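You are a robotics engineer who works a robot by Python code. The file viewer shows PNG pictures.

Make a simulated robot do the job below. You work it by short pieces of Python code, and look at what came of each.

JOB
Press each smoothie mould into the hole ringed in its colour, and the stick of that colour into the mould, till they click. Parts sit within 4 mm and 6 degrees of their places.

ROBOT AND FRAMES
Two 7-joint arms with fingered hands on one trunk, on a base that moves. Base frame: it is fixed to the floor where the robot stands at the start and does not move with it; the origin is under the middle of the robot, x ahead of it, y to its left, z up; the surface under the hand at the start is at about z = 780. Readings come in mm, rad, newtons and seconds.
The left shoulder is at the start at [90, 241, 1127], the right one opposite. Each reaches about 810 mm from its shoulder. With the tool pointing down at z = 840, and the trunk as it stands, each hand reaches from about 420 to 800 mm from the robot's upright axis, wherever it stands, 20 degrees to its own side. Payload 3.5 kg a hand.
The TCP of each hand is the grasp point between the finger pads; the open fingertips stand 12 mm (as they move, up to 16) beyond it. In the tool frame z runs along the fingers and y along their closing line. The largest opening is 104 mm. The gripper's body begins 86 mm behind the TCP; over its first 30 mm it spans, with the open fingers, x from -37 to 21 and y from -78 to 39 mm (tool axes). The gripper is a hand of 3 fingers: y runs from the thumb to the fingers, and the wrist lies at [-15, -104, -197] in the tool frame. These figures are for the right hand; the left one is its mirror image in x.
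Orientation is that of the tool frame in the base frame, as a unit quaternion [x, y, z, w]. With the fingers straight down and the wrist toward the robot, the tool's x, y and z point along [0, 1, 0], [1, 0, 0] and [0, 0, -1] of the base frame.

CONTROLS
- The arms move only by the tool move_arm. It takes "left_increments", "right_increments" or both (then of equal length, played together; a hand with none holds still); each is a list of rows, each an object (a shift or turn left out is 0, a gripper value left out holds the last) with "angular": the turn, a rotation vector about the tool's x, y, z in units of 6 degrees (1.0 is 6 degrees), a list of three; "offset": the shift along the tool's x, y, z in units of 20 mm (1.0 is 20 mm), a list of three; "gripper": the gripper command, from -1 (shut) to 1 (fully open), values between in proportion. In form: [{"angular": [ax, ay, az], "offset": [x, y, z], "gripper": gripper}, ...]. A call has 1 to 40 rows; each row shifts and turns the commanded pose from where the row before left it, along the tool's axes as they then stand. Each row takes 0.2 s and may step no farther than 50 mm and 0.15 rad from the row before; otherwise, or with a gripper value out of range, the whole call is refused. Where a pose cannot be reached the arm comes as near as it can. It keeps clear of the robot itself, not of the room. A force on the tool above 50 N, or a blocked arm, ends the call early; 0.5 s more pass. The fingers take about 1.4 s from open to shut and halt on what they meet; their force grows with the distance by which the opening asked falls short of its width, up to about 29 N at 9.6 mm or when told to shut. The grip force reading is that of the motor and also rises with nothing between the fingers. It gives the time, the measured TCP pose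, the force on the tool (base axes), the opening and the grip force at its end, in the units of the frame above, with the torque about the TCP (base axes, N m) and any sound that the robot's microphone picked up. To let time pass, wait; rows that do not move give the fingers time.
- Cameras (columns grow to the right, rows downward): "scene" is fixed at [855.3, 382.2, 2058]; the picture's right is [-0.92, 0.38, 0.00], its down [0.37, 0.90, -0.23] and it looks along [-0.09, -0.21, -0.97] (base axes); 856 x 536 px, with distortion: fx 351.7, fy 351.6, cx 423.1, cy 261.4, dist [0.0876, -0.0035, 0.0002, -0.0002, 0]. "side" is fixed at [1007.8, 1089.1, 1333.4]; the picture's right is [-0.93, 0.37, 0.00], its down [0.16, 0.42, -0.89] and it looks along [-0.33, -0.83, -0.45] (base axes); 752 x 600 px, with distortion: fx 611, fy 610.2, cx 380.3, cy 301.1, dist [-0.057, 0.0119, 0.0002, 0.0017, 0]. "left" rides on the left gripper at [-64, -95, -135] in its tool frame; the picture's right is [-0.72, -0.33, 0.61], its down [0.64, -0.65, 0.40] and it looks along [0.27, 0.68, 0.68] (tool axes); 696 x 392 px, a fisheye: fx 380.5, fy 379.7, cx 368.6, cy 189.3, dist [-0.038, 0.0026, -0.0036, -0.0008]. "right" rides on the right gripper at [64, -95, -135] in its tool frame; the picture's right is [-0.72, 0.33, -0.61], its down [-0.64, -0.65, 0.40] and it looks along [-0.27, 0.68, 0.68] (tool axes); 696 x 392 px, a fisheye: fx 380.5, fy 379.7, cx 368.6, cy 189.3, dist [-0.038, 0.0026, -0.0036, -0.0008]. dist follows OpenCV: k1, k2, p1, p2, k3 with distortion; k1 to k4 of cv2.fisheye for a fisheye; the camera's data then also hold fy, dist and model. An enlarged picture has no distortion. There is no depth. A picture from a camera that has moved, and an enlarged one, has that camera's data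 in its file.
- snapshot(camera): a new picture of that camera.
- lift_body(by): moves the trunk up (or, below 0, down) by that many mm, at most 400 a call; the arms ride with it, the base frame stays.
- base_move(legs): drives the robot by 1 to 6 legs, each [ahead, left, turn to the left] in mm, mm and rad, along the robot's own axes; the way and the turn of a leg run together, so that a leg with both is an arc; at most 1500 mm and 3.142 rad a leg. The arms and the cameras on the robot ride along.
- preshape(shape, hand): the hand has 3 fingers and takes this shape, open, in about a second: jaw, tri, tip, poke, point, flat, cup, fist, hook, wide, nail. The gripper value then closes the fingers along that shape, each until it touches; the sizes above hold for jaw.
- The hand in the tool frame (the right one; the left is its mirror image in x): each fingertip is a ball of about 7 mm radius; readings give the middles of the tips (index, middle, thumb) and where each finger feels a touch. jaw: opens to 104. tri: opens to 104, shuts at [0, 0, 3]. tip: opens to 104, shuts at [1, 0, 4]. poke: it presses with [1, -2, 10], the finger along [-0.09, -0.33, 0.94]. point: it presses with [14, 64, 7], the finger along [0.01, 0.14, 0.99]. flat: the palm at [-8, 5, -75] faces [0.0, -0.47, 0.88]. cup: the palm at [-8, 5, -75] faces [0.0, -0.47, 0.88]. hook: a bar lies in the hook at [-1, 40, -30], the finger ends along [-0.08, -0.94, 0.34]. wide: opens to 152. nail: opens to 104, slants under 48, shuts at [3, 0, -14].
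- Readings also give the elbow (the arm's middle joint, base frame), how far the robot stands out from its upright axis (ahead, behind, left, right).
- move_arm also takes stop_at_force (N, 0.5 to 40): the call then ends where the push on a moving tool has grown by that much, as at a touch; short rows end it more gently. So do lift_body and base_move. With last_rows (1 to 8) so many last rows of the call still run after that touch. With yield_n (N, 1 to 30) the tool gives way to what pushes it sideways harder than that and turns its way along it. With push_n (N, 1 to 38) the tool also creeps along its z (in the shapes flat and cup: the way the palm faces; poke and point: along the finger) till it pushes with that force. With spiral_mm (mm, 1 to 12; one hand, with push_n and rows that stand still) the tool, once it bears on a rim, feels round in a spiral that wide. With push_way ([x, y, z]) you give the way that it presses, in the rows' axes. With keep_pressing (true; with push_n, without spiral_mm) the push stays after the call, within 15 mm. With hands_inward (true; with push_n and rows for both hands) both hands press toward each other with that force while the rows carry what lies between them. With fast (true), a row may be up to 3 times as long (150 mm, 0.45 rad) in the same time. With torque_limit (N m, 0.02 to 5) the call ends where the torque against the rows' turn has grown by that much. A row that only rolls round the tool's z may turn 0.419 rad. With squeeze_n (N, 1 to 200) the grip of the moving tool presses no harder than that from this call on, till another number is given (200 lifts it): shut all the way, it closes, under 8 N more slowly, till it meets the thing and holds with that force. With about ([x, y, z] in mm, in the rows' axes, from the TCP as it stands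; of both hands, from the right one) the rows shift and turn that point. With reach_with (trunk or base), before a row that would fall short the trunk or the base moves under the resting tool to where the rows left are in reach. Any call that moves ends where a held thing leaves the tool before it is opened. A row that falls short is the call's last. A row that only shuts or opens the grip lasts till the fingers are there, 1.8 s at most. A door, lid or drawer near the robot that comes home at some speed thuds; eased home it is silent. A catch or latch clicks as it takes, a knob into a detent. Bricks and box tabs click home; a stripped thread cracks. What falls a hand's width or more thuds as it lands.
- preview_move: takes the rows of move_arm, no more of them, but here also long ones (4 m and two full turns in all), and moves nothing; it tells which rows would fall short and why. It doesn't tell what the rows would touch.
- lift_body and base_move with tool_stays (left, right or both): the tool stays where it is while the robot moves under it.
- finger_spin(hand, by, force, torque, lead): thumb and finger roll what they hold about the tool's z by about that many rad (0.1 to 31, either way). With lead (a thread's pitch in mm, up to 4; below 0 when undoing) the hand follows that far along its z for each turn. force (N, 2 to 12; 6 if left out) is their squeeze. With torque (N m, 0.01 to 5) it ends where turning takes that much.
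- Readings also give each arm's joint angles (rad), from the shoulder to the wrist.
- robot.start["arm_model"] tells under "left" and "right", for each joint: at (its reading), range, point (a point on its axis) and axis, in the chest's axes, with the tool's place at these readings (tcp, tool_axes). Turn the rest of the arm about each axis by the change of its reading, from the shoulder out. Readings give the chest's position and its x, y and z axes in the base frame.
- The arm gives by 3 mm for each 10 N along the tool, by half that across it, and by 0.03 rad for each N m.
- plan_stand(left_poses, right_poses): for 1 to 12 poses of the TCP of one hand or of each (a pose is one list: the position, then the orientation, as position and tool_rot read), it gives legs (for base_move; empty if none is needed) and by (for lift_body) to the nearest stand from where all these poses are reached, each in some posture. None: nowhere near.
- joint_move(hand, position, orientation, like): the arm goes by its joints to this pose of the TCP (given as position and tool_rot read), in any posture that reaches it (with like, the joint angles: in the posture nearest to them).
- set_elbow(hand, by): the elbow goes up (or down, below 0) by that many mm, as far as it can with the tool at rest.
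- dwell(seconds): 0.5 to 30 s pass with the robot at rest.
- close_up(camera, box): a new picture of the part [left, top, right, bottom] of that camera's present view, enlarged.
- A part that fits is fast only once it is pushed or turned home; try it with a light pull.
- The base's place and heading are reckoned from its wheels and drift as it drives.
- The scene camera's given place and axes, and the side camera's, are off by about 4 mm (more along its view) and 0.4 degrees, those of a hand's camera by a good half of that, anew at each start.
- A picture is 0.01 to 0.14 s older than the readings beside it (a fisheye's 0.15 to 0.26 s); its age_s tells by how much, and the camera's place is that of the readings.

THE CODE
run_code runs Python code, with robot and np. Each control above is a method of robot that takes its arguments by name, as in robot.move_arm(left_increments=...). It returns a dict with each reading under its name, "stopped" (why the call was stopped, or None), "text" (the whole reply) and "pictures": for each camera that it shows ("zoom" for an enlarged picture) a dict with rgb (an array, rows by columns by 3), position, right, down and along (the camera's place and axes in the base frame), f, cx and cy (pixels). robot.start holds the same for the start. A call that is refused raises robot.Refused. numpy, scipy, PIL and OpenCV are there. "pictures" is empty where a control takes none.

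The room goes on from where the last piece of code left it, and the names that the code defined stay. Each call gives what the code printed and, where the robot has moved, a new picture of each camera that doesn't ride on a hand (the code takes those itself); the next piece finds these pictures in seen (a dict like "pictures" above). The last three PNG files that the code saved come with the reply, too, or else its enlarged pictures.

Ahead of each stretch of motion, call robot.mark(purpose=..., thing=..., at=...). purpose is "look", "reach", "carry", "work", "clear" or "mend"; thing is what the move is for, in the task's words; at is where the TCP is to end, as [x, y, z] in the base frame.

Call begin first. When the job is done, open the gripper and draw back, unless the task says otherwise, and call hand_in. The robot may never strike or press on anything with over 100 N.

Request:
begin()

```text
The code runs in /workdir/runs/start0.
time_s: 0.0
left_position: [508.9, 262.2, 1075.5]
left_tool_rot: [0.707, 0.708, 0.0, 0.001]
left_wrist_force: [0.4, -0.2, 0.2]
left_moment: [-0.01, -0.01, -0.01]
left_finger_gap: 103.5
left_finger_force: 0.0
left_shape: jaw
left_fingertips: [[-5.2, 58.0, 2.4], [11.6, 59.3, 3.4], [0.0, -59.0, 2.2]]
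left_joint angles: [1.398, 0.777, -0.522, 2.058, 1.037, -2.011, 0.789]
left_elbow: [307.7, 444.4, 1069.3]
right_position: [498.6, -246.1, 1082.1]
right_tool_rot: [0.707, 0.707, 0.0, 0.0]
right_wrist_force: [-0.2, 0.0, -0.5]
right_moment: [-0.02, -0.01, -0.03]
right_finger_gap: 103.7
right_finger_force: 0.1
right_shape: jaw
right_fingertips: [[6.2, 58.3, 2.3], [-10.7, 59.3, 4.4], [-0.1, -59.5, 2.8]]
right_joint angles: [1.468, 0.787, -0.595, 2.091, 1.094, -2.011, 0.876]
right_elbow: [309.4, -448.1, 1082.2]
trunk travel left (down, up): [-225.0, 529.0]
robot x, y, heading: [-1.5, 0.5, -0.001]
stands out: [585.0, 240.0, 519.0, 519.0]
chest position: [70.3, -0.4, 1130.9]
chest axes: [[0.9807, 0.0, -0.1953], [0.0, 1.0, 0.0], [0.1953, 0.0, 0.9807]]
at 0 s; pictures: scene, side
```

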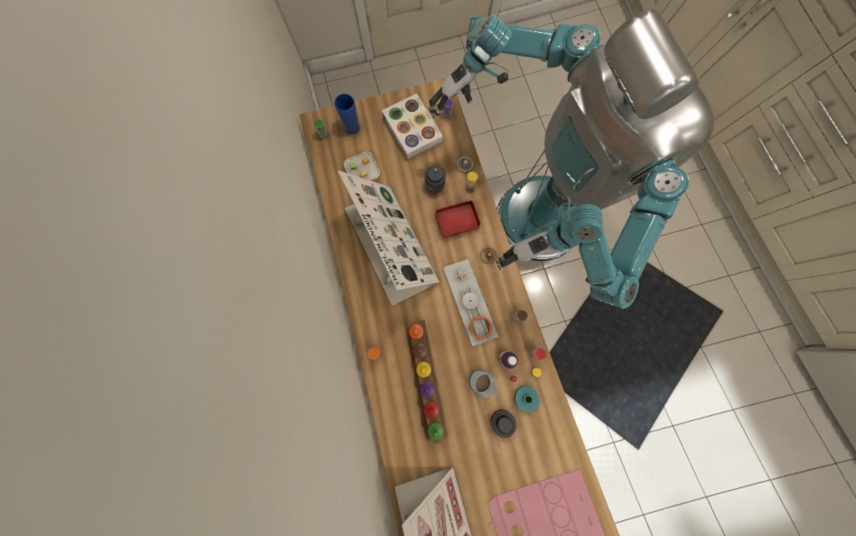

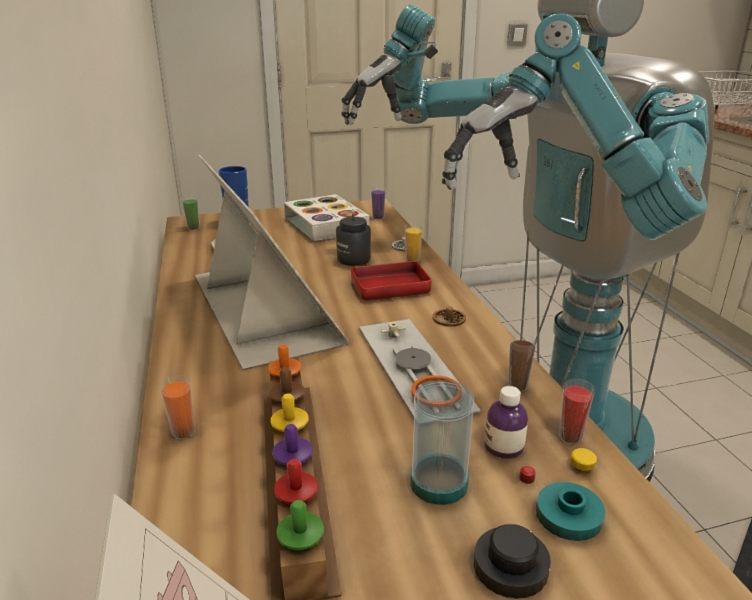

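```python
import numpy as np, cv2
from PIL import Image
print(robot.start.keys())
for k,v in robot.start.items():
    if k!='pictures': print(k, v)
for c,p in robot.start['pictures'].items():
    print(c,{k:(v if k!='rgb' else v.shape) for k,v in p.items()})
r=robot.close_up(camera='scene',box=[360,70,500,210])
z=r['pictures']['zoom']; print({k:(v if k!='rgb' else v.shape) for k,v in z.items()})
print(r['text'])
```

```text
dict_keys(['stopped', 'text', 'time_s', 'left_position', 'left_tool_rot', 'left_wrist_force', 'left_moment', 'left_finger_gap', 'left_finger_force', 'left_shape', 'left_fingertips', 'left_joint angles', 'left_elbow', 'right_position', 'right_tool_rot', 'right_wrist_force', 'right_moment', 'right_finger_gap', 'right_finger_force', 'right_shape', 'right_fingertips', 'right_joint angles', 'right_elbow', 'trunk travel left (down, up)', 'robot x, y, heading', 'stands out', 'chest position', 'chest axes', 'pictures', 'arm_model'])
stopped None
text time_s: 0.0
left_position: [508.9, 262.2, 1075.5]
left_tool_rot: [0.707, 0.708, 0.0, 0.001]
left_wrist_force: [0.4, -0.2, 0.2]
left_moment: [-0.01, -0.01, -0.01]
left_finger_gap: 103.5
left_finger_force: 0.0
left_shape: jaw
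left_fingertips: [[-5.2, 58.0, 2.4], [11.6, 59.3, 3.4], [0.0, -59.0, 2.2]]
left_joint angles: [1.398, 0.777, -0.522, 2.058, 1.037, -2.011, 0.789]
left_elbow: [307.7, 444.4, 1069.3]
right_position: [498.6, -246.1, 1082.1]
right_tool_rot: [0.707, 0.707, 0.0, 0.0]
right_wrist_force: [-0.2, 0.0, -0.5]
right_moment: [-0.02, -0.01, -0.03]
right_finger_gap: 103.7
right_finger_force: 0.1
right_shape: jaw
right_fingertips: [[6.2, 58.3, 2.3], [-10.7, 59.3, 4.4], [-0.1, -59.5, 2.8]]
right_joint angles: [1.468, 0.787, -0.595, 2.091, 1.094, -2.011, 0.876]
right_elbow: [309.4, -448.1, 1082.2]
trunk travel left (down, up): [-225.0, 529.0]
robot x, y, heading: [-1.5, 0.5, -0.001]
stands out: [585.0, 240.0, 519.0, 519.0]
chest position: [70.3, -0.4, 1130.9]
chest axes: [[0.9807, 0.0, -0.1953], [0.0, 1.0, 0.0], [0.1953, 0.0, 0.9807]]
time_s 0.0
left_position [508.9, 262.2, 1075.5]
left_tool_rot [0.707, 0.708, 0.0, 0.001]
left_wrist_force [0.4, -0.2, 0.2]
left_moment [-0.01, -0.01, -0.01]
left_finger_gap 103.5
left_finger_force 0.0
left_shape jaw
left_fingertips [[-5.2, 58.0, 2.4], [11.6, 59.3, 3.4], [0.0, -59.0, 2.2]]
left_joint angles [1.398, 0.777, -0.522, 2.058, 1.037, -2.011, 0.789]
left_elbow [307.7, 444.4, 1069.3]
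right_position [498.6, -246.1, 1082.1]
right_tool_rot [0.707, 0.707, 0.0, 0.0]
right_wrist_force [-0.2, 0.0, -0.5]
right_moment [-0.02, -0.01, -0.03]
right_finger_gap 103.7
right_finger_force 0.1
right_shape jaw
right_fingertips [[6.2, 58.3, 2.3], [-10.7, 59.3, 4.4], [-0.1, -59.5, 2.8]]
right_joint angles [1.468, 0.787, -0.595, 2.091, 1.094, -2.011, 0.876]
right_elbow [309.4, -448.1, 1082.2]
trunk travel left (down, up) [-225.0, 529.0]
robot x, y, heading [-1.5, 0.5, -0.001]
stands out [585.0, 240.0, 519.0, 519.0]
chest position [70.3, -0.4, 1130.9]
chest axes [[0.9807, 0.0, -0.1953], [0.0, 1.0, 0.0], [0.1953, 0.0, 0.9807]]
arm_model {'left': {'at': [1.39783, 0.7772, -0.5215, 2.05774, 1.03742, -2.0101, 0.78854], 'range': [[-1.15192, 2.96706], [-0.40143, 2.56563], [-2.56563, 2.56563], [0.03491, 2.51327], [-2.86234, 2.86234], [-2.00713, 2.00713], [-3.00197, 3.00197]], 'point': [[20.0, 173.5, 0.0], [20.0, 240.5, 0.0], [83.5, 304.0, -11.1], [246.0, 441.8, -14.2], [280.0, 397.7, 61.0], [300.3, 276.1, 204.7], [341.4, 276.1, 168.1]], 'axis': [[0.0, -1.0, 0.0], [0.1721, 0.0, 0.9851], [-0.7022, -0.7013, 0.1227], [0.5133, -0.6181, -0.5954], [-0.1075, 0.642, -0.7591], [-0.4722, -0.7049, -0.5293], [-0.7462, -0.0001, 0.6657]], 'slides': [False, False, False, False, False, False, False], 'tcp': [441.3, 261.1, 31.7], 'tool_axes': [[-0.0001, 1.0, 0.0001], [0.9808, 0.0001, 0.1953], [0.1953, 0.0001, -0.9808]]}, 'right': {'at': [1.46817, 0.78784, -0.59533, 2.09021, 1.09397, -2.0101, 0.87546], 'range': [[-1.15192, 2.96706], [-0.40143, 2.56563], [-2.56563, 2.56563], [0.03491, 2.51327], [-2.86234, 2.86234], [-2.00713, 2.00713], [-3.00197, 3.00197]], 'point': [[20.0, -173.5, 0.0], [20.0, -240.5, 0.0], [83.5, -304.7, -6.5], [245.4, -442.9, 0.7], [275.9, -393.0, 73.8], [288.9, -261.4, 209.2], [329.9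, -261.4, 172.6]], 'axis': [[0.0, -1.0, 0.0], [-0.1025, 0.0, -0.9947], [0.7017, -0.7088, -0.0723], [-0.5263, -0.5841, 0.618], [0.0686, 0.6952, 0.7155], [0.5114, -0.6403, 0.5731], [0.7461, 0.0, -0.6658]], 'slides': [False, False, False, False, False, False, False], 'tcp': [429.8, -246.3, 36.2], 'tool_axes': [[-0.0003, 1.0, -0.0004], [0.9808, 0.0003, 0.1952], [0.1952, -0.0003, -0.9808]]}}
scene {'position': array([ 855.3,  382.2, 2058. ]), 'right': array([-0.9236,  0.3834,  0.    ]), 'down': array([ 0.3732,  0.899 , -0.2293]), 'along': array([-0.0879, -0.2117, -0.9734]), 'f': 351.7, 'cx': 423.1, 'cy': 261.4, 'fy': 351.6, 'dist': array([ 0.0876, -0.0035,  0.0002, -0.0002,  0.    ]), 'model': 'radial', 'age_s': 0.094, 'rgb': (536, 856, 3)}
right {'position': array([ 405.8, -181.1, 1218.4]), 'right': array([ 0.3266, -0.7189,  0.6136]), 'down': array([-0.6522, -0.6413, -0.4042]), 'along': array([ 0.6841, -0.2682, -0.6782]), 'f': 380.5, 'cx': 368.6, 'cy': 189.3, 'fy': 379.7, 'dist': array([-0.038 ,  0.0026, -0.0036, -0.0008]), 'model': 'fisheye', 'age_s': 0.171, 'rgb': (392, 696, 3)}
left {'position': array([ 414.8,  196.5, 1211.3]), 'right': array([-0.3264, -0.7194, -0.6132]), 'down': array([-0.653 ,  0.6406, -0.404 ]), 'along': array([ 0.6834,  0.2685, -0.6789]), 'f': 380.5, 'cx': 368.6, 'cy': 189.3, 'fy': 379.7, 'dist': array([-0.038 ,  0.0026, -0.0036, -0.0008]), 'model': 'fisheye', 'age_s': 0.233, 'rgb': (392, 696, 3)}
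side {'position': array([1007.8, 1089.1, 1333.4]), 'right': array([-0.9304,  0.3665,  0.    ]), 'down': array([ 0.1646,  0.4179, -0.8934]), 'along': array([-0.3274, -0.8313, -0.4492]), 'f': 611.0, 'cx': 380.3, 'cy': 301.1, 'fy': 610.2, 'dist': array([-0.057 ,  0.0119,  0.0002,  0.0017,  0.    ]), 'model': 'radial', 'age_s': 0.075, 'rgb': (600, 752, 3)}
{'position': array([ 855.3,  382.2, 2058. ]), 'right': array([-0.9236,  0.3834,  0.    ]), 'down': array([ 0.3732,  0.899 , -0.2293]), 'along': array([-0.0879, -0.2117, -0.9734]), 'f': 1389.9, 'cx': 400.9, 'cy': 738.5, 'age_s': 0.094, 'rgb': (537, 856, 3)}
3.95 times; it has an f, cx and cy of its own
at 0 s; pictures: 002_zoom.png
```

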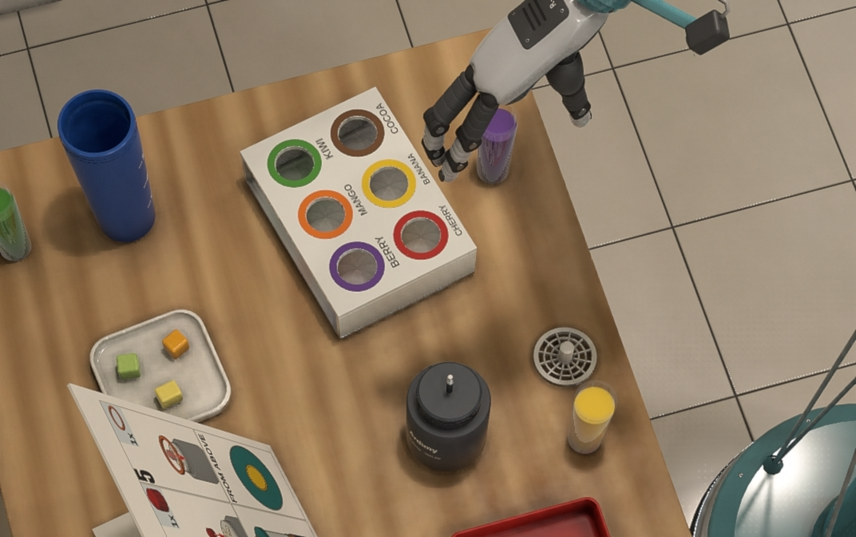

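```python
import os
Z={}
def zoom(cam,box,name):
    r=robot.close_up(camera=cam,box=box); z=r['pictures']['zoom']; Z[name]=z
    Image.fromarray(z['rgb']).save(name+'.png'); return z
zoom('scene',[350,300,490,450],'s_rack')
zoom('scene',[440,280,580,420],'s_mid')
zoom('side',[150,320,380,600],'d_rack')
```

```text
at 0 s; pictures: s_rack.png, s_mid.png, d_rack.png
```

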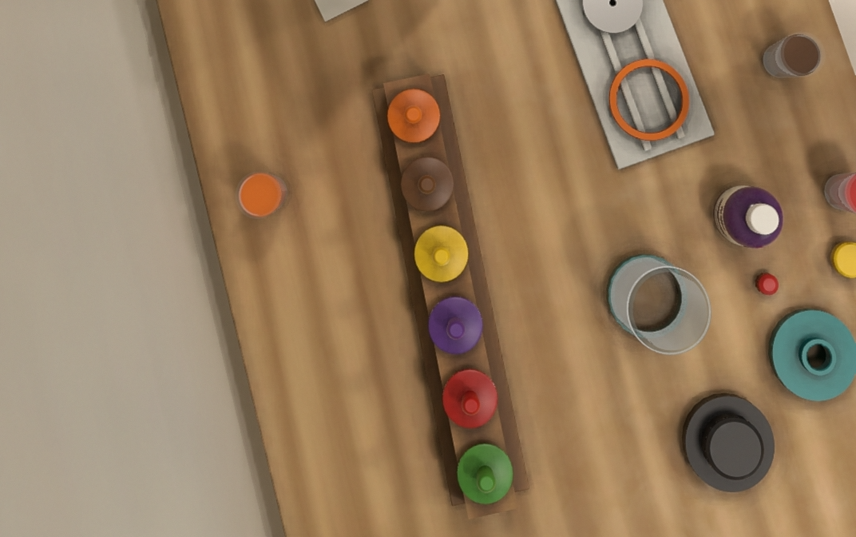

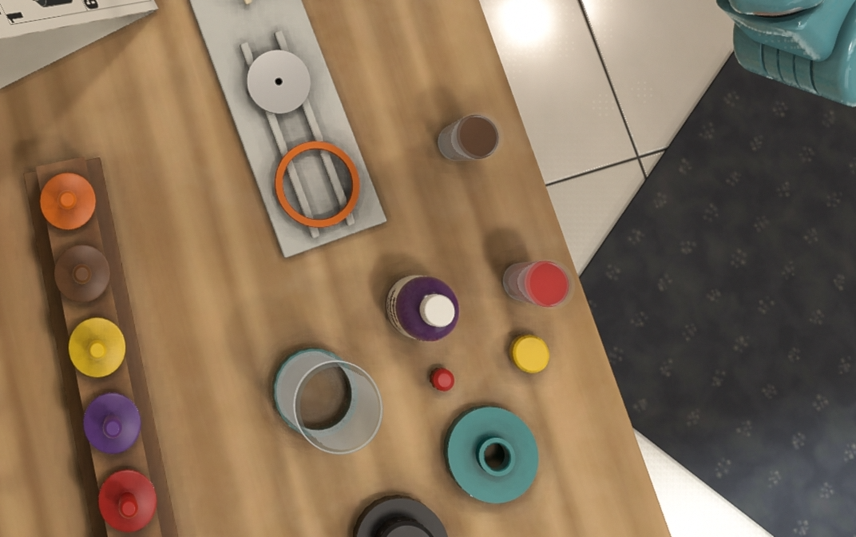

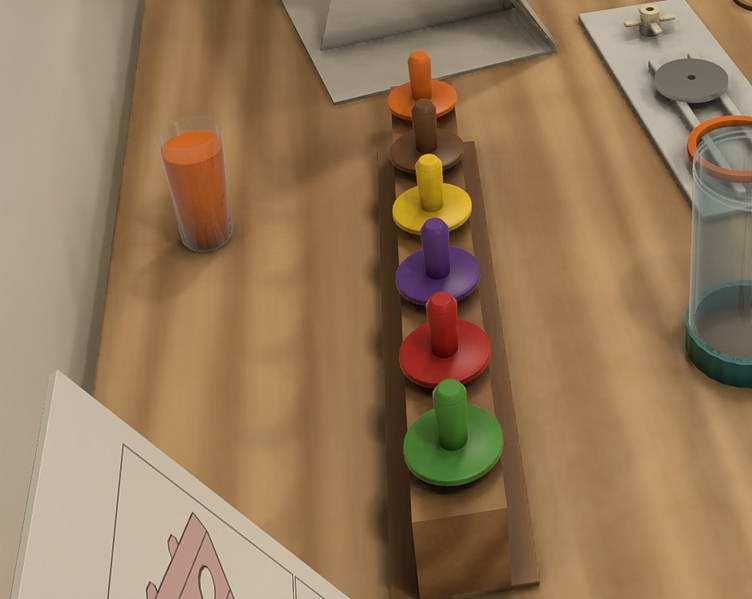

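```python
zoom('side',[270,170,440,280],'d_stand')
zoom('side',[470,320,620,470],'d_mid')
zoom('side',[160,150,300,260],'d_green')
```

```text
at 0 s; pictures: d_stand.png, d_mid.png, d_green.png
```

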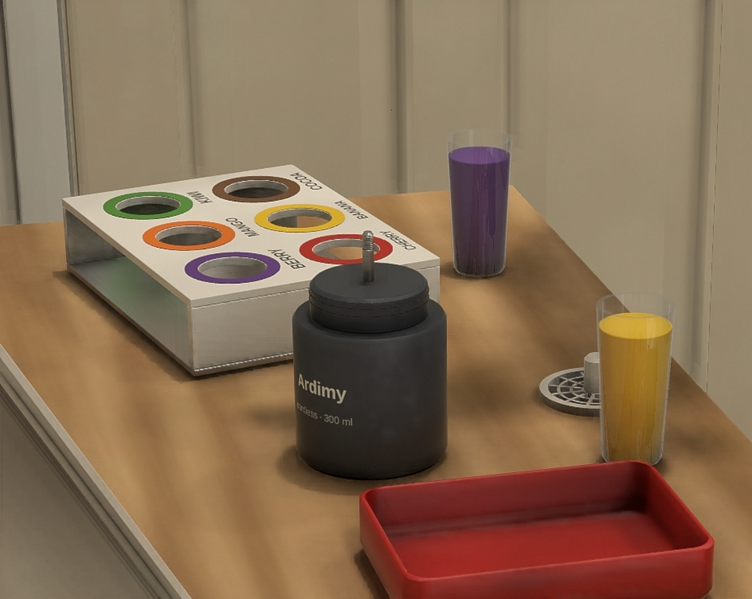

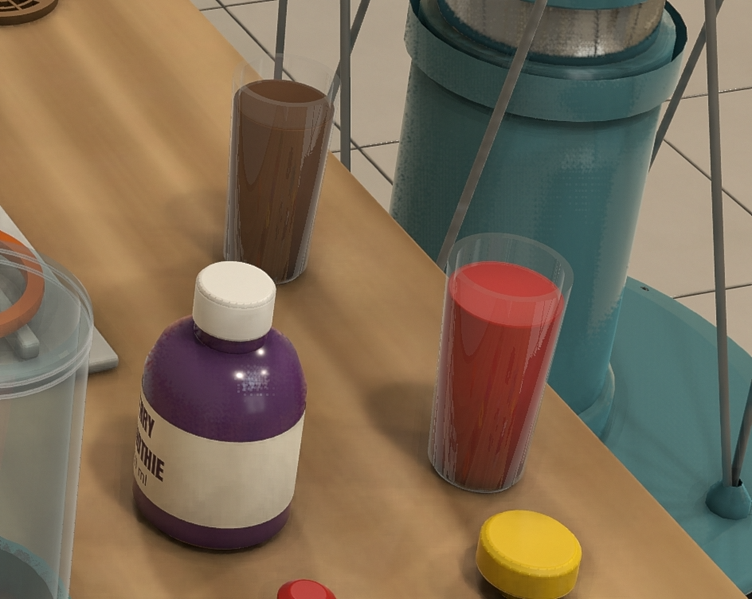

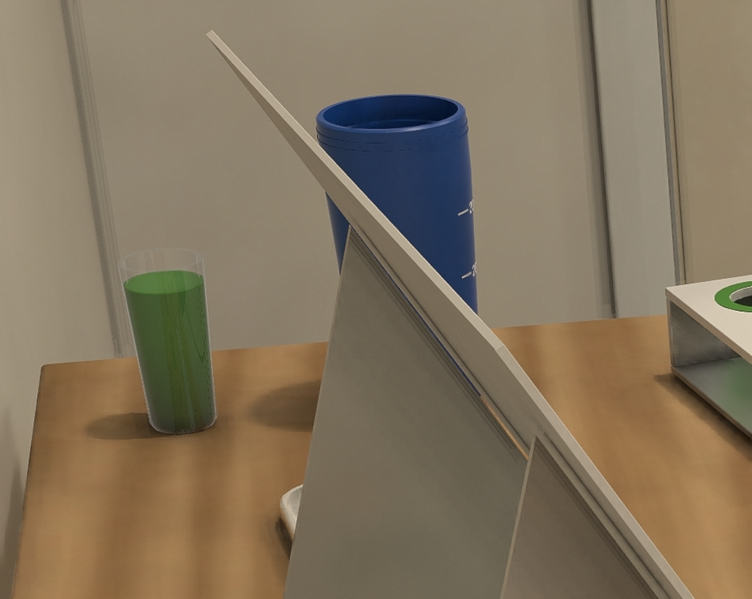

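```python
for c in ['left','right']:
    r=robot.snapshot(camera=c); p=r['pictures'][c]; Z['h0'+c]=p
    Image.fromarray(p['rgb']).resize((1392,784),Image.LANCZOS).save('h0'+c+'.png')
zoom('scene',[290,60,580,260],'s_far')
```

```text
at 0 s; pictures: h0left.png, h0right.png, s_far.png
```

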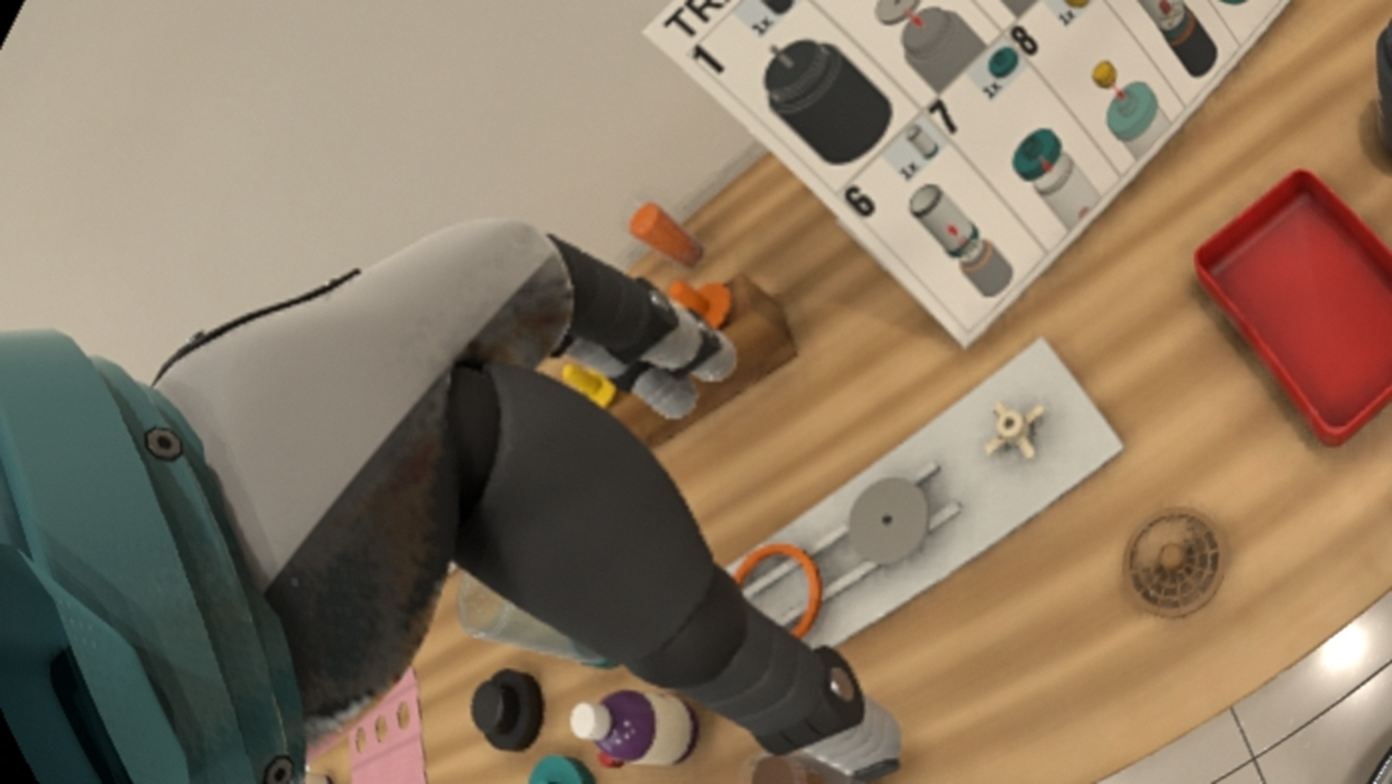

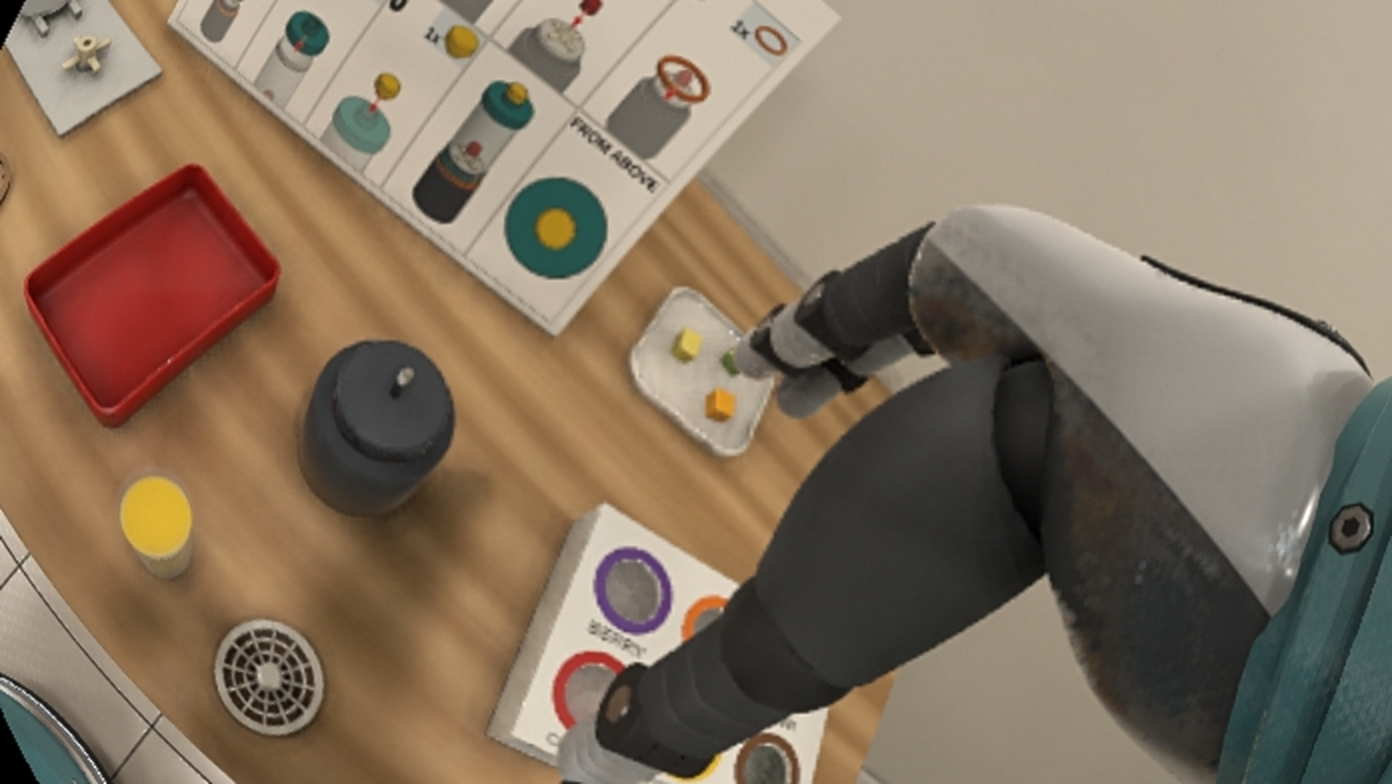

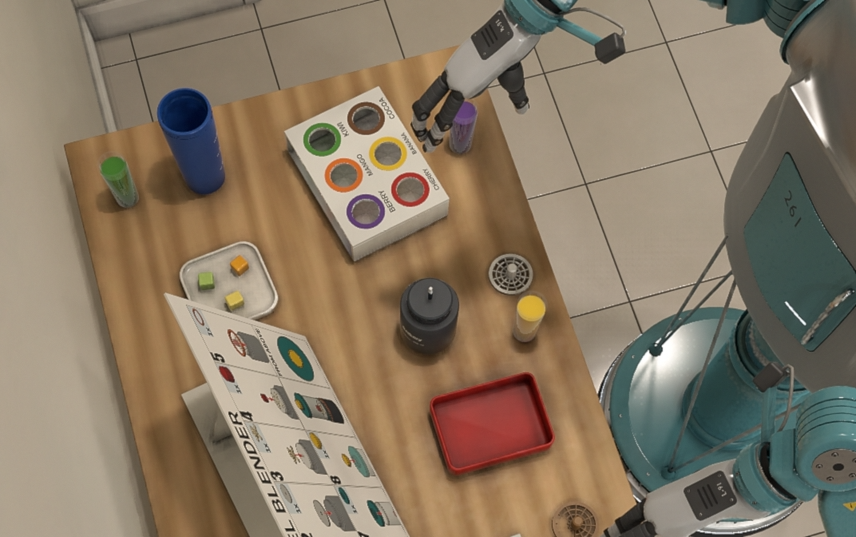

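```python
from scipy.spatial.transform import Rotation as Rot
from scipy.optimize import least_squares
def camR(p): return np.array([p['right'],p['down'],p['along']],float)
def ray(p,u,v):
    fx=p['f']; fy=p.get('fy',fx)
    K=np.array([[fx,0,p['cx']],[0,fy,p['cy']],[0,0,1.]])
    pt=np.array([[[u,v]]],float)
    m=p.get('model')
    if m=='fisheye': n=cv2.fisheye.undistortPoints(pt,K,np.array(p['dist'],float))[0,0]
    elif m=='radial': n=cv2.undistortPoints(pt,K,np.array(p['dist'],float))[0,0]
    else: n=np.array([(u-p['cx'])/fx,(v-p['cy'])/fy])
    d=camR(p).T@np.array([n[0],n[1],1.]); return np.array(p['position'],float), d/np.linalg.norm(d)
def proj(p,X):
    X=np.atleast_2d(np.array(X,float)); c=(X-np.array(p['position']))@camR(p).T
    fx=p['f']; fy=p.get('fy',fx)
    K=np.array([[fx,0,p['cx']],[0,fy,p['cy']],[0,0,1.]]); m=p.get('model')
    if m=='fisheye': uv=cv2.fisheye.projectPoints(c[None],np.zeros(3),np.zeros(3),K,np.array(p['dist'],float))[0][0]
    elif m=='radial': uv=cv2.projectPoints(c,np.zeros(3),np.zeros(3),K,np.array(p['dist'],float))[0][:,0]
    else: uv=np.c_[fx*c[:,0]/c[:,2]+p['cx'],fy*c[:,1]/c[:,2]+p['cy']]
    return uv
def onz(p,u,v,z):
    o,d=ray(p,u,v); return o+d*(z-o[2])/d[2]
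def tri(*obs):
    A=np.zeros((3,3));b=np.zeros(3);rs=[]
    for p,u,v in obs:
        o,d=ray(p,u,v);M=np.eye(3)-np.outer(d,d);A+=M;b+=M@o;rs.append((o,M))
    X=np.linalg.solve(A,b); return X,[round(float(np.linalg.norm(M@(X-o))),1) for o,M in rs]
np.set_printoptions(precision=1,suppress=True,linewidth=150)
S=robot.start['pictures']
for n,a,b in [('kiwi hole',(295,163),(148,205)),('cocoa',(357,133),(256,188)),('banana',(389,184),(299,216)),('cherry',(420,235),(346,249)),('mango',(325,214),(189,235)),('berry',(357,266),(232,268))]:
    print(n,tri((z,*a),(Z['d_stand'],*b)))
print('purple',tri((z,498,122),(Z['d_stand'],479,156)))
print('yellow',tri((z,594,406),(Z['d_stand'],635,323)))
print('green',tri((Z['s_far'],114,168),(Z['d_green'],164,282)))
print('brown',tri((Z['s_mid'],476,136),(Z['d_mid'],283,94)))
print('red',tri((Z['s_mid'],547,283),(Z['d_mid'],505,293)))
print('orange',tri((Z['s_rack'],260,195),(Z['d_rack'],193,147)))
for n,a,b in [('o',(414,115),(420,55)),('br',(427,185),(424,103)),('y',(442,256),(429,159)),('p',(456,329),(435,223)),('r',(471,404),(441,298)),('g',(486,482),(450,386))]:
    print(n,tri((Z['s_rack'],*a),(Z['d_rack'],*b)))
```

```text
kiwi hole (array([ 615.1, -478. ,  825.9]), [1.1, 1.1])
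cocoa (array([ 543.8, -485.7,  826.4]), [0.6, 0.6])
banana (array([ 536.8, -418.4,  827.5]), [0.9, 0.9])
cherry (array([ 529.2, -354.5,  825.4]), [0.3, 0.3])
mango (array([ 608.1, -412.5,  825.8]), [0.5, 0.5])
berry (array([ 600.6, -346.9,  825.2]), [0.9, 0.9])
purple (array([ 415.6, -427.4,  849.3]), [1.2, 1.2])
yellow (array([ 454.8, -107.8,  853.2]), [0.2, 0.2])
green (array([ 907.9, -530. ,  851.4]), [1.0, 1.0])
brown (array([510.7, 419.3, 855.1]), [0.6, 0.6])
red (array([508.9, 554.3, 850.3]), [0.1, 0.1])
orange (array([1015.8,  345.8,  850.8]), [0.4, 0.4])
o (array([860.3, 334.7, 880.3]), [0.3, 0.3])
br (array([872.4, 395.2, 880.6]), [0.0, 0.0])
y (array([883.6, 455.7, 879.8]), [0.4, 0.4])
p (array([895.3, 516.1, 879.3]), [0.1, 0.1])
r (array([907.1, 576.8, 878.6]), [0.3, 0.3])
g (array([918.8, 638.1, 878.7]), [0.2, 0.2])
at 0 s; pictures: none, as the robot has not moved
```

```python
sc=S['scene']; sd=S['side']
for n,uv in [('corner front right',(443,80)),('corner back right',(300,115)),('front left',(620,536)),('back left',(403,536)),('front mid',(549,350))]:
    print(n,onz(sc,*uv,780))
print('stand corners')
for uv in [(241,151),(376,87),(476,249),(336,320)]: print(onz(z,*uv,826))
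print('blue cup top',tri((z,97,121),(Z['d_green'],392,112)),'base',onz(z,127,212,780))
print('blender top',tri((z,450,377),(Z['d_stand'],368,233)))
print('sign top R',tri((Z['s_far'],165,293),(Z['d_green'],210,33)))
print('sign top L',tri((sc,397,290),(sd,257,240)))
print('sign bottom', onz(sc,438,282,785), onz(Z['s_far'],307,336,785), onz(sc,392,305,785), onz(Z['s_far'],182,394,785))
print('bottle top',tri((Z['s_mid'],437,310),(Z['d_mid'],235,283)))
print('jar top',tri((Z['s_mid'],337,407),(sd,442,398)))
print('sign2 top',tri((sc,452,469),(sd,115,495)), onz(sc,396,486,785))
print('tray',[onz(Z['s_far'],*uv,805) for uv in [(433,400),(530,375),(551,441),(453,470)]])
print('strainer',onz(z,565,356,785))
zoom('side',[545,365,615,450],'d_red')
zoom('side',[262,455,340,560],'d_stick')
zoom('side',[280,185,375,245],'d_stand2')
```

```text
corner front right [ 367.3 -577.9  780. ]
corner back right [ 965.5 -646.   780. ]
front left [ 520.1 1105.9  780. ]
back left [1123.8  870.5  780. ]
front mid [457.4 563.7 780. ]
stand corners
[ 659.4 -511.5  826. ]
[ 504.9 -528.3  826. ]
[ 483.7 -318.4  826. ]
[ 641.2 -299.3  826. ]
blue cup top (array([ 789.3, -519.2,  927.8]), [1.2, 1.2]) base [ 787.2 -522.8  780. ]
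blender top (array([ 579.6, -165.8,  898.9]), [0.3, 0.3])
sign top R (array([ 897.5, -209.1, 1043.1]), [0.7, 0.7])
sign top L (array([864.8, 204.1, 997.9]), [2.2, 2.2])
sign bottom [719.6 198.  785. ] [ 743.3 -218.9  785. ] [905.8 211.6 785. ] [ 936.8 -204.2  785. ]
bottle top (array([608.2, 536.4, 868.2]), [1.0, 1.0])
jar top (array([723.9, 567.1, 909.2]), [0.4, 0.4])
sign2 top (array([ 986.3,  709.8, 1007.7]), [81.6, 81.6]) [1096.7  742.1  785. ]
tray [array([619.6, -54.3, 805. ]), array([481.1, -36.7, 805. ]), array([494.4,  62. , 805. ]), array([634. ,  48.7, 805. ])]
strainer [ 436.3 -196.5  785. ]
at 0 s; pictures: d_red.png, d_stick.png, d_stand2.png
```

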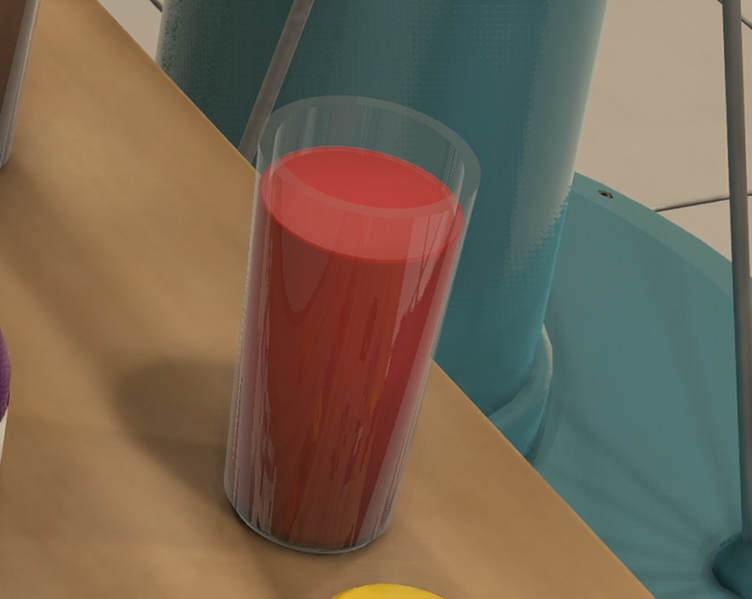

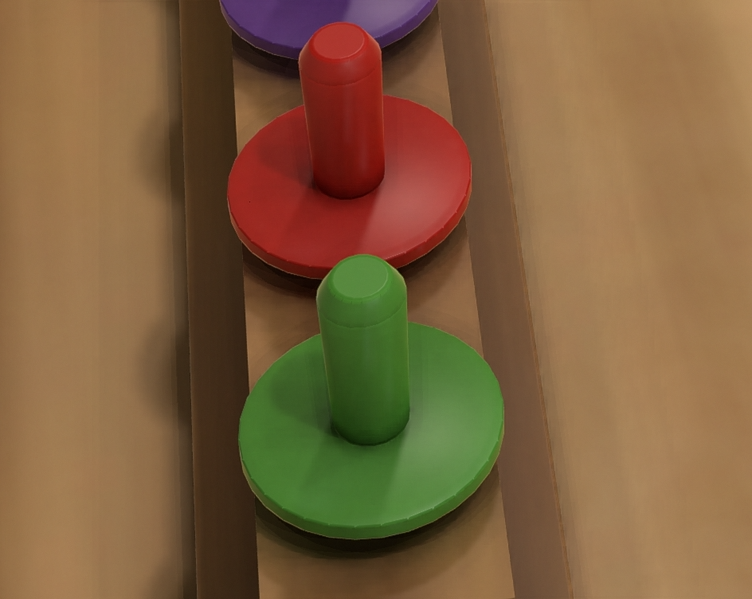

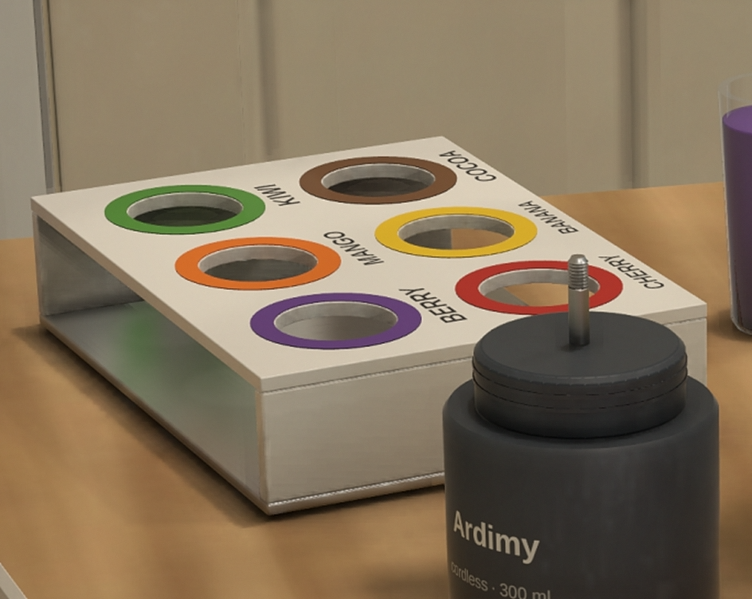

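```python
def circ_fit(obs,x0,fix_z=None):
    # obs: list of (pic,[(u,v),...]); horizontal circle
    def res(x):
        zc=x[2] if fix_z is None else fix_z
        out=[]
        for p,pts in obs:
            for uv in pts:
                P=onz(p,*uv,zc); out.append(np.hypot(P[0]-x[0],P[1]-x[1])-x[3])
        if fix_z is not None: out.append(x[2]-fix_z)
        return out
    s=least_squares(res,x0); return s.x,np.abs(s.fun).max()
def circle(c,r,n=60):
    t=np.linspace(0,2*np.pi,n); return np.c_[c[0]+r*np.cos(t),c[1]+r*np.sin(t),np.full(n,c[2])]
p=Z['d_red']
for nm,pts in [('rim',[(257,146),(340,96),(400,105),(450,133),(479,180),(450,211),(390,218),(300,198)]),('liquid',[(261,188),(340,146),(400,156),(462,212),(440,250),(380,261),(300,241)]),('bottom',[(226,490),(250,534),(320,555),(370,544),(389,522)])]:
    for zz in ([865,860] if nm=='rim' else [850] if nm=='liquid' else [780]):
        print(nm,circ_fit([(p,pts)],[509,554,zz,18],zz))
p=Z['d_stick']
print('disc',[circ_fit([(p,[(239,432),(270,365),(320,335),(420,323),(480,360),(503,410),(480,472),(420,513),(350,525),(280,505)])],[919,638,zz,24],zz) for zz in (845,850)])
print('handle base',[circ_fit([(p,[(331,420),(345,438),(372,445),(398,434),(409,412)])],[919,638,zz,7],zz) for zz in (845,850)])
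print('top',circ_fit([(p,[(336,278),(362,257),(389,276),(363,297)])],[919,638,879,5],879))
print('rack top', [onz(Z['d_rack'],*uv,835) for uv in [(415,521),(507,507)]], 'bottom',[onz(Z['d_rack'],*uv,785) for uv in [(421,592),(511,586)]])
p=Z['d_stand2']
print('berry outer',circ_fit([(p,[(250,321),(335,292),(421,317),(335,348)])],[600,-347,826,25],826))
print('berry inner',circ_fit([(p,[(274,320),(335,300),(398,317),(335,340)])],[600,-347,826,18],826))
print(tri((z,336,320),(p,260,379)), tri((z,241,151),(p,31,198)), tri((z,376,87),(p,443,137)), tri((z,476,249),(p,707,305)))
print('bottom corner',tri((z,342,337),(p,269,513)))
zoom('scene',[380,90,450,160],'s_stand')
zoom('scene',[500,300,570,370],'s_redbrown')
zoom('scene',[395,385,465,455],'s_stick')
```

```text
rim (array([513.5, 558.8, 865. ,  20.6]), np.float64(0.6866081595093299))
rim (array([508.3, 553.2, 860. ,  20.9]), np.float64(0.6939374049752871))
liquid (array([508.5, 554.2, 850. ,  19.3]), np.float64(0.6741197652793041))
bottom (array([512.6, 558.2, 780. ,  15.8]), np.float64(0.5735103329804279))
disc [(array([919.7, 640.2, 845. ,  23.9]), np.float64(0.46749132172001495)), (array([920.6, 644.8, 850. ,  23.7]), np.float64(0.46270537924507593))]
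handle base [(array([919.4, 638.9, 845. ,   7.1]), np.float64(0.26114880326425816)), (array([920.4, 643.5, 850. ,   7. ]), np.float64(0.2584753401093671))]
top (array([918.9, 639.2, 879. ,   4.8]), np.float64(0.05505092005449441))
rack top [array([946.4, 670.5, 835. ]), array([904.4, 678.7, 835. ])] bottom [array([947. , 669.6, 785. ]), array([905.6, 682.4, 785. ])]
berry outer (array([ 601.5, -346.1,  826. ,   27.7]), np.float64(0.13186032974902773))
berry inner (array([ 601.5, -345.9,  826. ,   19.9]), np.float64(0.08169859032247473))
(array([ 640.7, -299. ,  826.4]), [0.6, 0.6]) (array([ 660.5, -512.7,  824.8]), [1.4, 1.4]) (array([ 505.5, -529.4,  824.8]), [0.9, 0.9]) (array([ 483.4, -319.1,  824.8]), [0.1, 0.1])
bottom corner (array([ 636.1, -305.7,  778.9]), [1.6, 1.6])
at 0 s; pictures: s_stand.png, s_redbrown.png, s_stick.png
```

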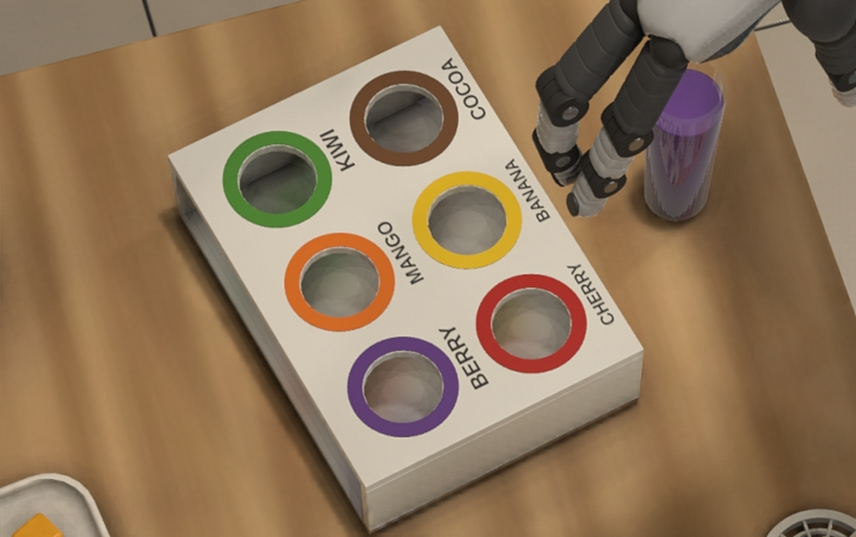

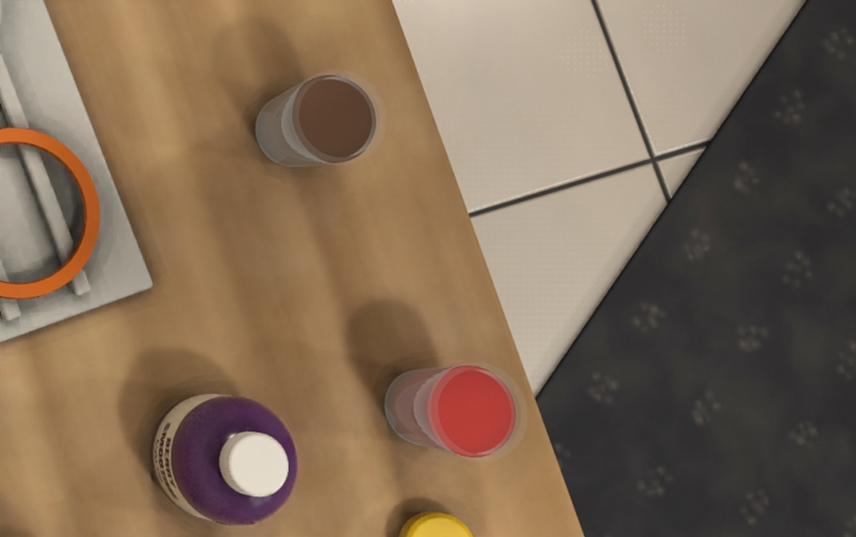

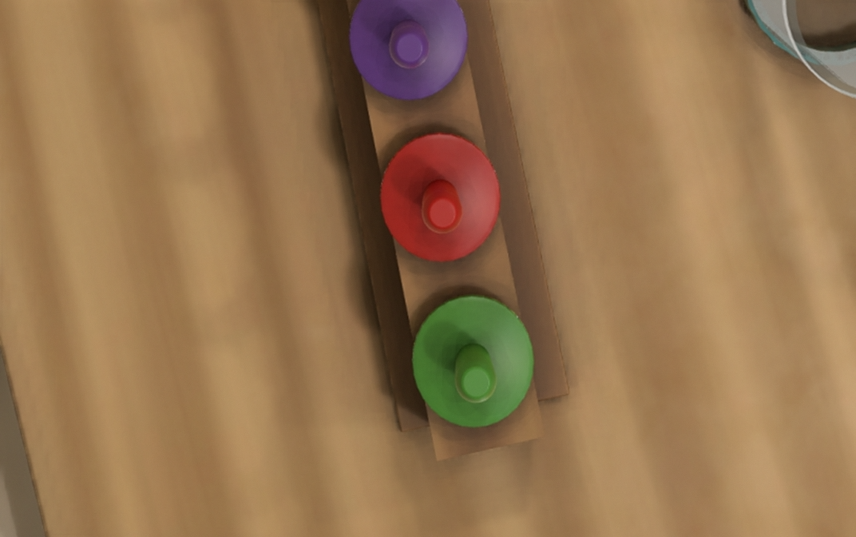

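```python
def Rz(psi_deg):
    a=np.radians(psi_deg); c,s=np.cos(a),np.sin(a)
    return np.array([[-s,c,0],[c,s,0],[0,0,-1.]])  # columns: tool x,y,z
def pose(p,psi): return [float(v) for v in p]+[float(v) for v in Rot.from_matrix(Rz(psi)).as_quat()]
print('wall/door at floor',[onz(sc,*uv,0) for uv in [(312,74),(365,58),(460,36),(600,2)]])
print('cabinets',[onz(sc,*uv,0) for uv in [(690,150),(760,260),(810,345)]])
print('base disc',[onz(Z['s_far'],*uv,120) for uv in [(600,400),(640,330),(700,308),(620,470),(700,520)]])
M={'yellow':(455,-108),'purple':(416,-427),'green':(908,-530),'brown':(511,419),'red':(509,554),'orange':(1016,346)}
for nm,hand,psis in [('green','right',(-50,0,50)),('green','left',(-50,0)),('orange','left',(-50,0,50)),('orange','right',(0,50)),('yellow','right',(0,40)),('purple','right',(0,-40))]:
    for ps in psis:
        P=[pose((*M[nm],845),ps),pose((*M[nm],930),ps)]
        r=robot.plan_stand(**{hand+'_poses':P}); print(nm,hand,ps,r['text'][:200])
```

```text
wall/door at floor [array([  860.3, -1529.1,     0. ]), array([  491. , -1514.9,     0. ]), array([ -167.7, -1426.1,     0. ]), array([-1132.8, -1275.7,     0. ])]
cabinets [array([-1117.4,   -86.5,     0. ]), array([-1087.3,   654.7,     0. ]), array([-1033.9,  1129.6,     0. ])]
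base disc [array([ 162.5, -156.7,  120. ]), array([  13.4, -269.4,  120. ]), array([-130. , -266.1,  120. ]), array([190.5,   0.3, 120. ]), array([ 84.5, 161.2, 120. ])]
green right -50 legs: [[300.0, -225.0, 0.0]]
by: 0.0
green right 0 legs: [[300.0, -225.0, 0.0]]
by: 0.0
green right 50 legs: [[300.0, -225.0, 0.0]]
by: 0.0
green left -50 legs: [[225.0, -225.0, 0.0], [0.0, 0.0, -1.047]]
by: 0.0
green left 0 legs: [[225.0, -225.0, 0.0], [0.0, 0.0, -1.047]]
by: 0.0
orange left -50 legs: [[300.0, 525.0, 0.0], [0.0, 0.0, -1.047]]
by: 0.0
orange left 0 legs: [[225.0, 450.0, 0.0], [0.0, 0.0, -1.047]]
by: 0.0
orange left 50 legs: [[225.0, 75.0, 0.0], [0.0, 0.0, -1.047]]
by: 0.0
orange right 0 legs: [[300.0, 525.0, 0.0], [0.0, 0.0, 0.262]]
by: 0.0
orange right 50 legs: [[300.0, 0.0, 0.0], [0.0, 0.0, 1.571]]
by: 0.0
yellow right 0 legs: []
by: 0.0
yellow right 40 legs: []
by: 0.0
purple right 0 legs: []
by: 0.0
purple right -40 legs: []
by: 0.0
at 0 s; pictures: scene, side
```

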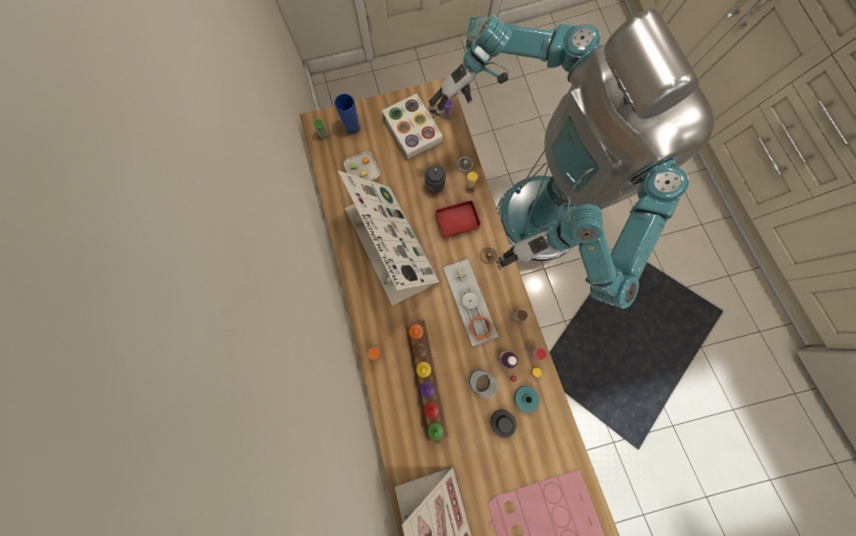

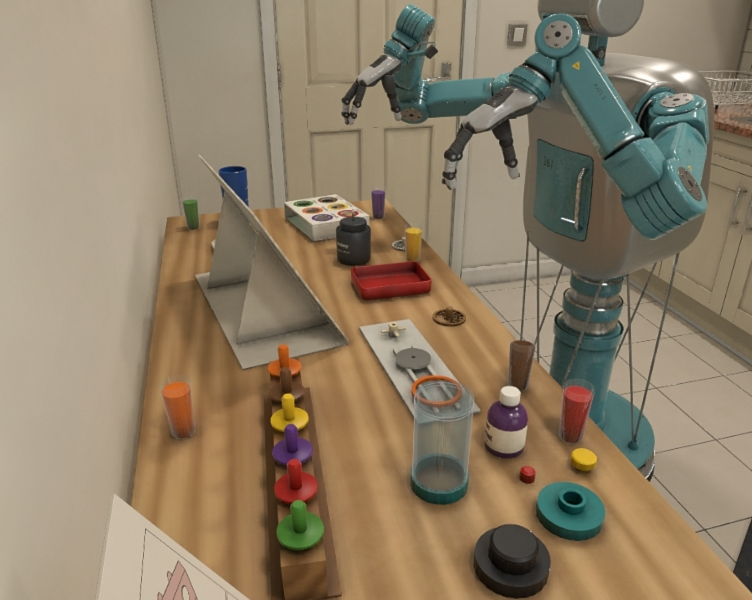

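```python
AM=robot.start['arm_model']
def fk(hand,q,full=False):
    m=AM[hand]; Rm=np.eye(3); t=np.zeros(3); pts=[]
    for i in range(7):
        a=np.array(m['axis'][i]); a=a/np.linalg.norm(a); p=np.array(m['point'][i])
        pts.append(Rm@p+t)
        Ri=Rot.from_rotvec(a*(q[i]-m['at'][i])).as_matrix()
        t=t+Rm@(p-Ri@p); Rm=Rm@Ri
    P=Rm@np.array(m['tcp'])+t; Rt=Rm@np.array(m['tool_axes']).T
    return (P,Rt,pts) if full else (P,Rt)
C0=np.array(robot.start['chest position']); CA0=np.array(robot.start['chest axes']).T
print(CA0, C0+CA0@fk('right',AM['right']['at'])[0], C0+CA0.T@fk('right',AM['right']['at'])[0])
p=Z['h0right']
print('berry by hand cam',onz(p,633/2-.25,591/2-.25,826),'yellow',onz(p,156/2-.25,516/2-.25,851),'blender top',onz(p,405/2-.25,375/2-.25,899),'cocoa',onz(p,766/2-.25,765/2-.25,826))
p=Z['h0left']
print('orange by left cam',onz(p,650/2-.25,221/2-.25,851), 'disc',onz(p,887/2-.25,519/2-.25,790),onz(Z['s_mid'],278,81,790))
def rows_between(p0,R0,p1,R1,n=1):
    rv=Rot.from_matrix(R0.T@R1).as_rotvec()/n; out=[];R=R0.copy()
    for i in range(n):
        out.append({'offset':list(R.T@(np.array(p1)-p0)/n/20),'angular':list(np.degrees(rv)/6)}); R=R@Rot.from_rotvec(rv).as_matrix()
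    return out
st=robot.start
p0=np.array(st['left_position']);R0=Rot.from_quat(st['left_tool_rot']).as_matrix()
for x in (760,790,820,860,900):
    r=robot.preview_move(left_increments=rows_between(p0,R0,(x,241,845),Rz(0))); print(x,r['text'])
```

```text
[[ 1.   0.   0.2]
 [ 0.   1.   0. ]
 [-0.2  0.   1. ]] [ 498.9 -246.7 1082.5] [ 484.7 -246.7 1250.3]
berry by hand cam [ 605.2 -337.2  826. ] yellow [ 457.8 -100.4  851. ] blender top [ 582.5 -156.5  899. ] cocoa [ 552.7 -474.9  826. ]
orange by left cam [1010.3  346.6  851. ] disc [651.5 313.8 790. ] [639.7 305.3 790. ]
760 every row is in reach
left fingertips at the last pose, as now bent (base frame): [[818.0, 234.0, 842.0], [819.0, 251.0, 841.0], [701.0, 240.0, 843.0]]
790 left hand would fall short: row 1 (row 1: the arm is stretched; short by 22.0 mm and 0.0 rad; the last pose is in reach with the trunk moved by -150.0 mm; with reach_with the robot looks for a place from which the rows are in reach)
left fingertips at the last pose, as now bent (base frame): [[848.0, 234.0, 842.0], [849.0, 251.0, 841.0], [731.0, 240.0, 843.0]]
820 left hand would fall short: row 1 (row 1: the arm is stretched; short by 55.0 mm and 0.0 rad; the last pose is in reach with the trunk moved by -150.0 mm; with reach_with the robot looks for a place from which the rows are in reach)
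left fingertips at the last pose, as now bent (base frame): [[878.0, 234.0, 842.0], [879.0, 251.0, 841.0], [761.0, 240.0, 843.0]]
860 left hand would fall short: row 1 (row 1: the arm is stretched; short by 101.0 mm and 0.0 rad; no clear posture reaches the last pose from here; it does with the base 100.0 mm ahead and 0.0 to the left and the trunk moved by -150.0; with reach_with the robot looks for a place from which the rows are in reach)
left fingertips at the last pose, as now bent (base frame): [[918.0, 234.0, 842.0], [919.0, 251.0, 841.0], [801.0, 240.0, 843.0]]
900 left hand would fall short: row 1 (row 1: the arm is stretched; short by 143.0 mm and 0.0 rad; no clear posture reaches the last pose from here; it does with the base 200.0 mm ahead and 0.0 to the left; with reach_with the robot looks for a place from which the rows are in reach)
left fingertips at the last pose, as now bent (base frame): [[958.0, 234.0, 842.0], [959.0, 251.0, 841.0], [841.0, 240.0, 843.0]]
at 0 s; pictures: scene, side
```

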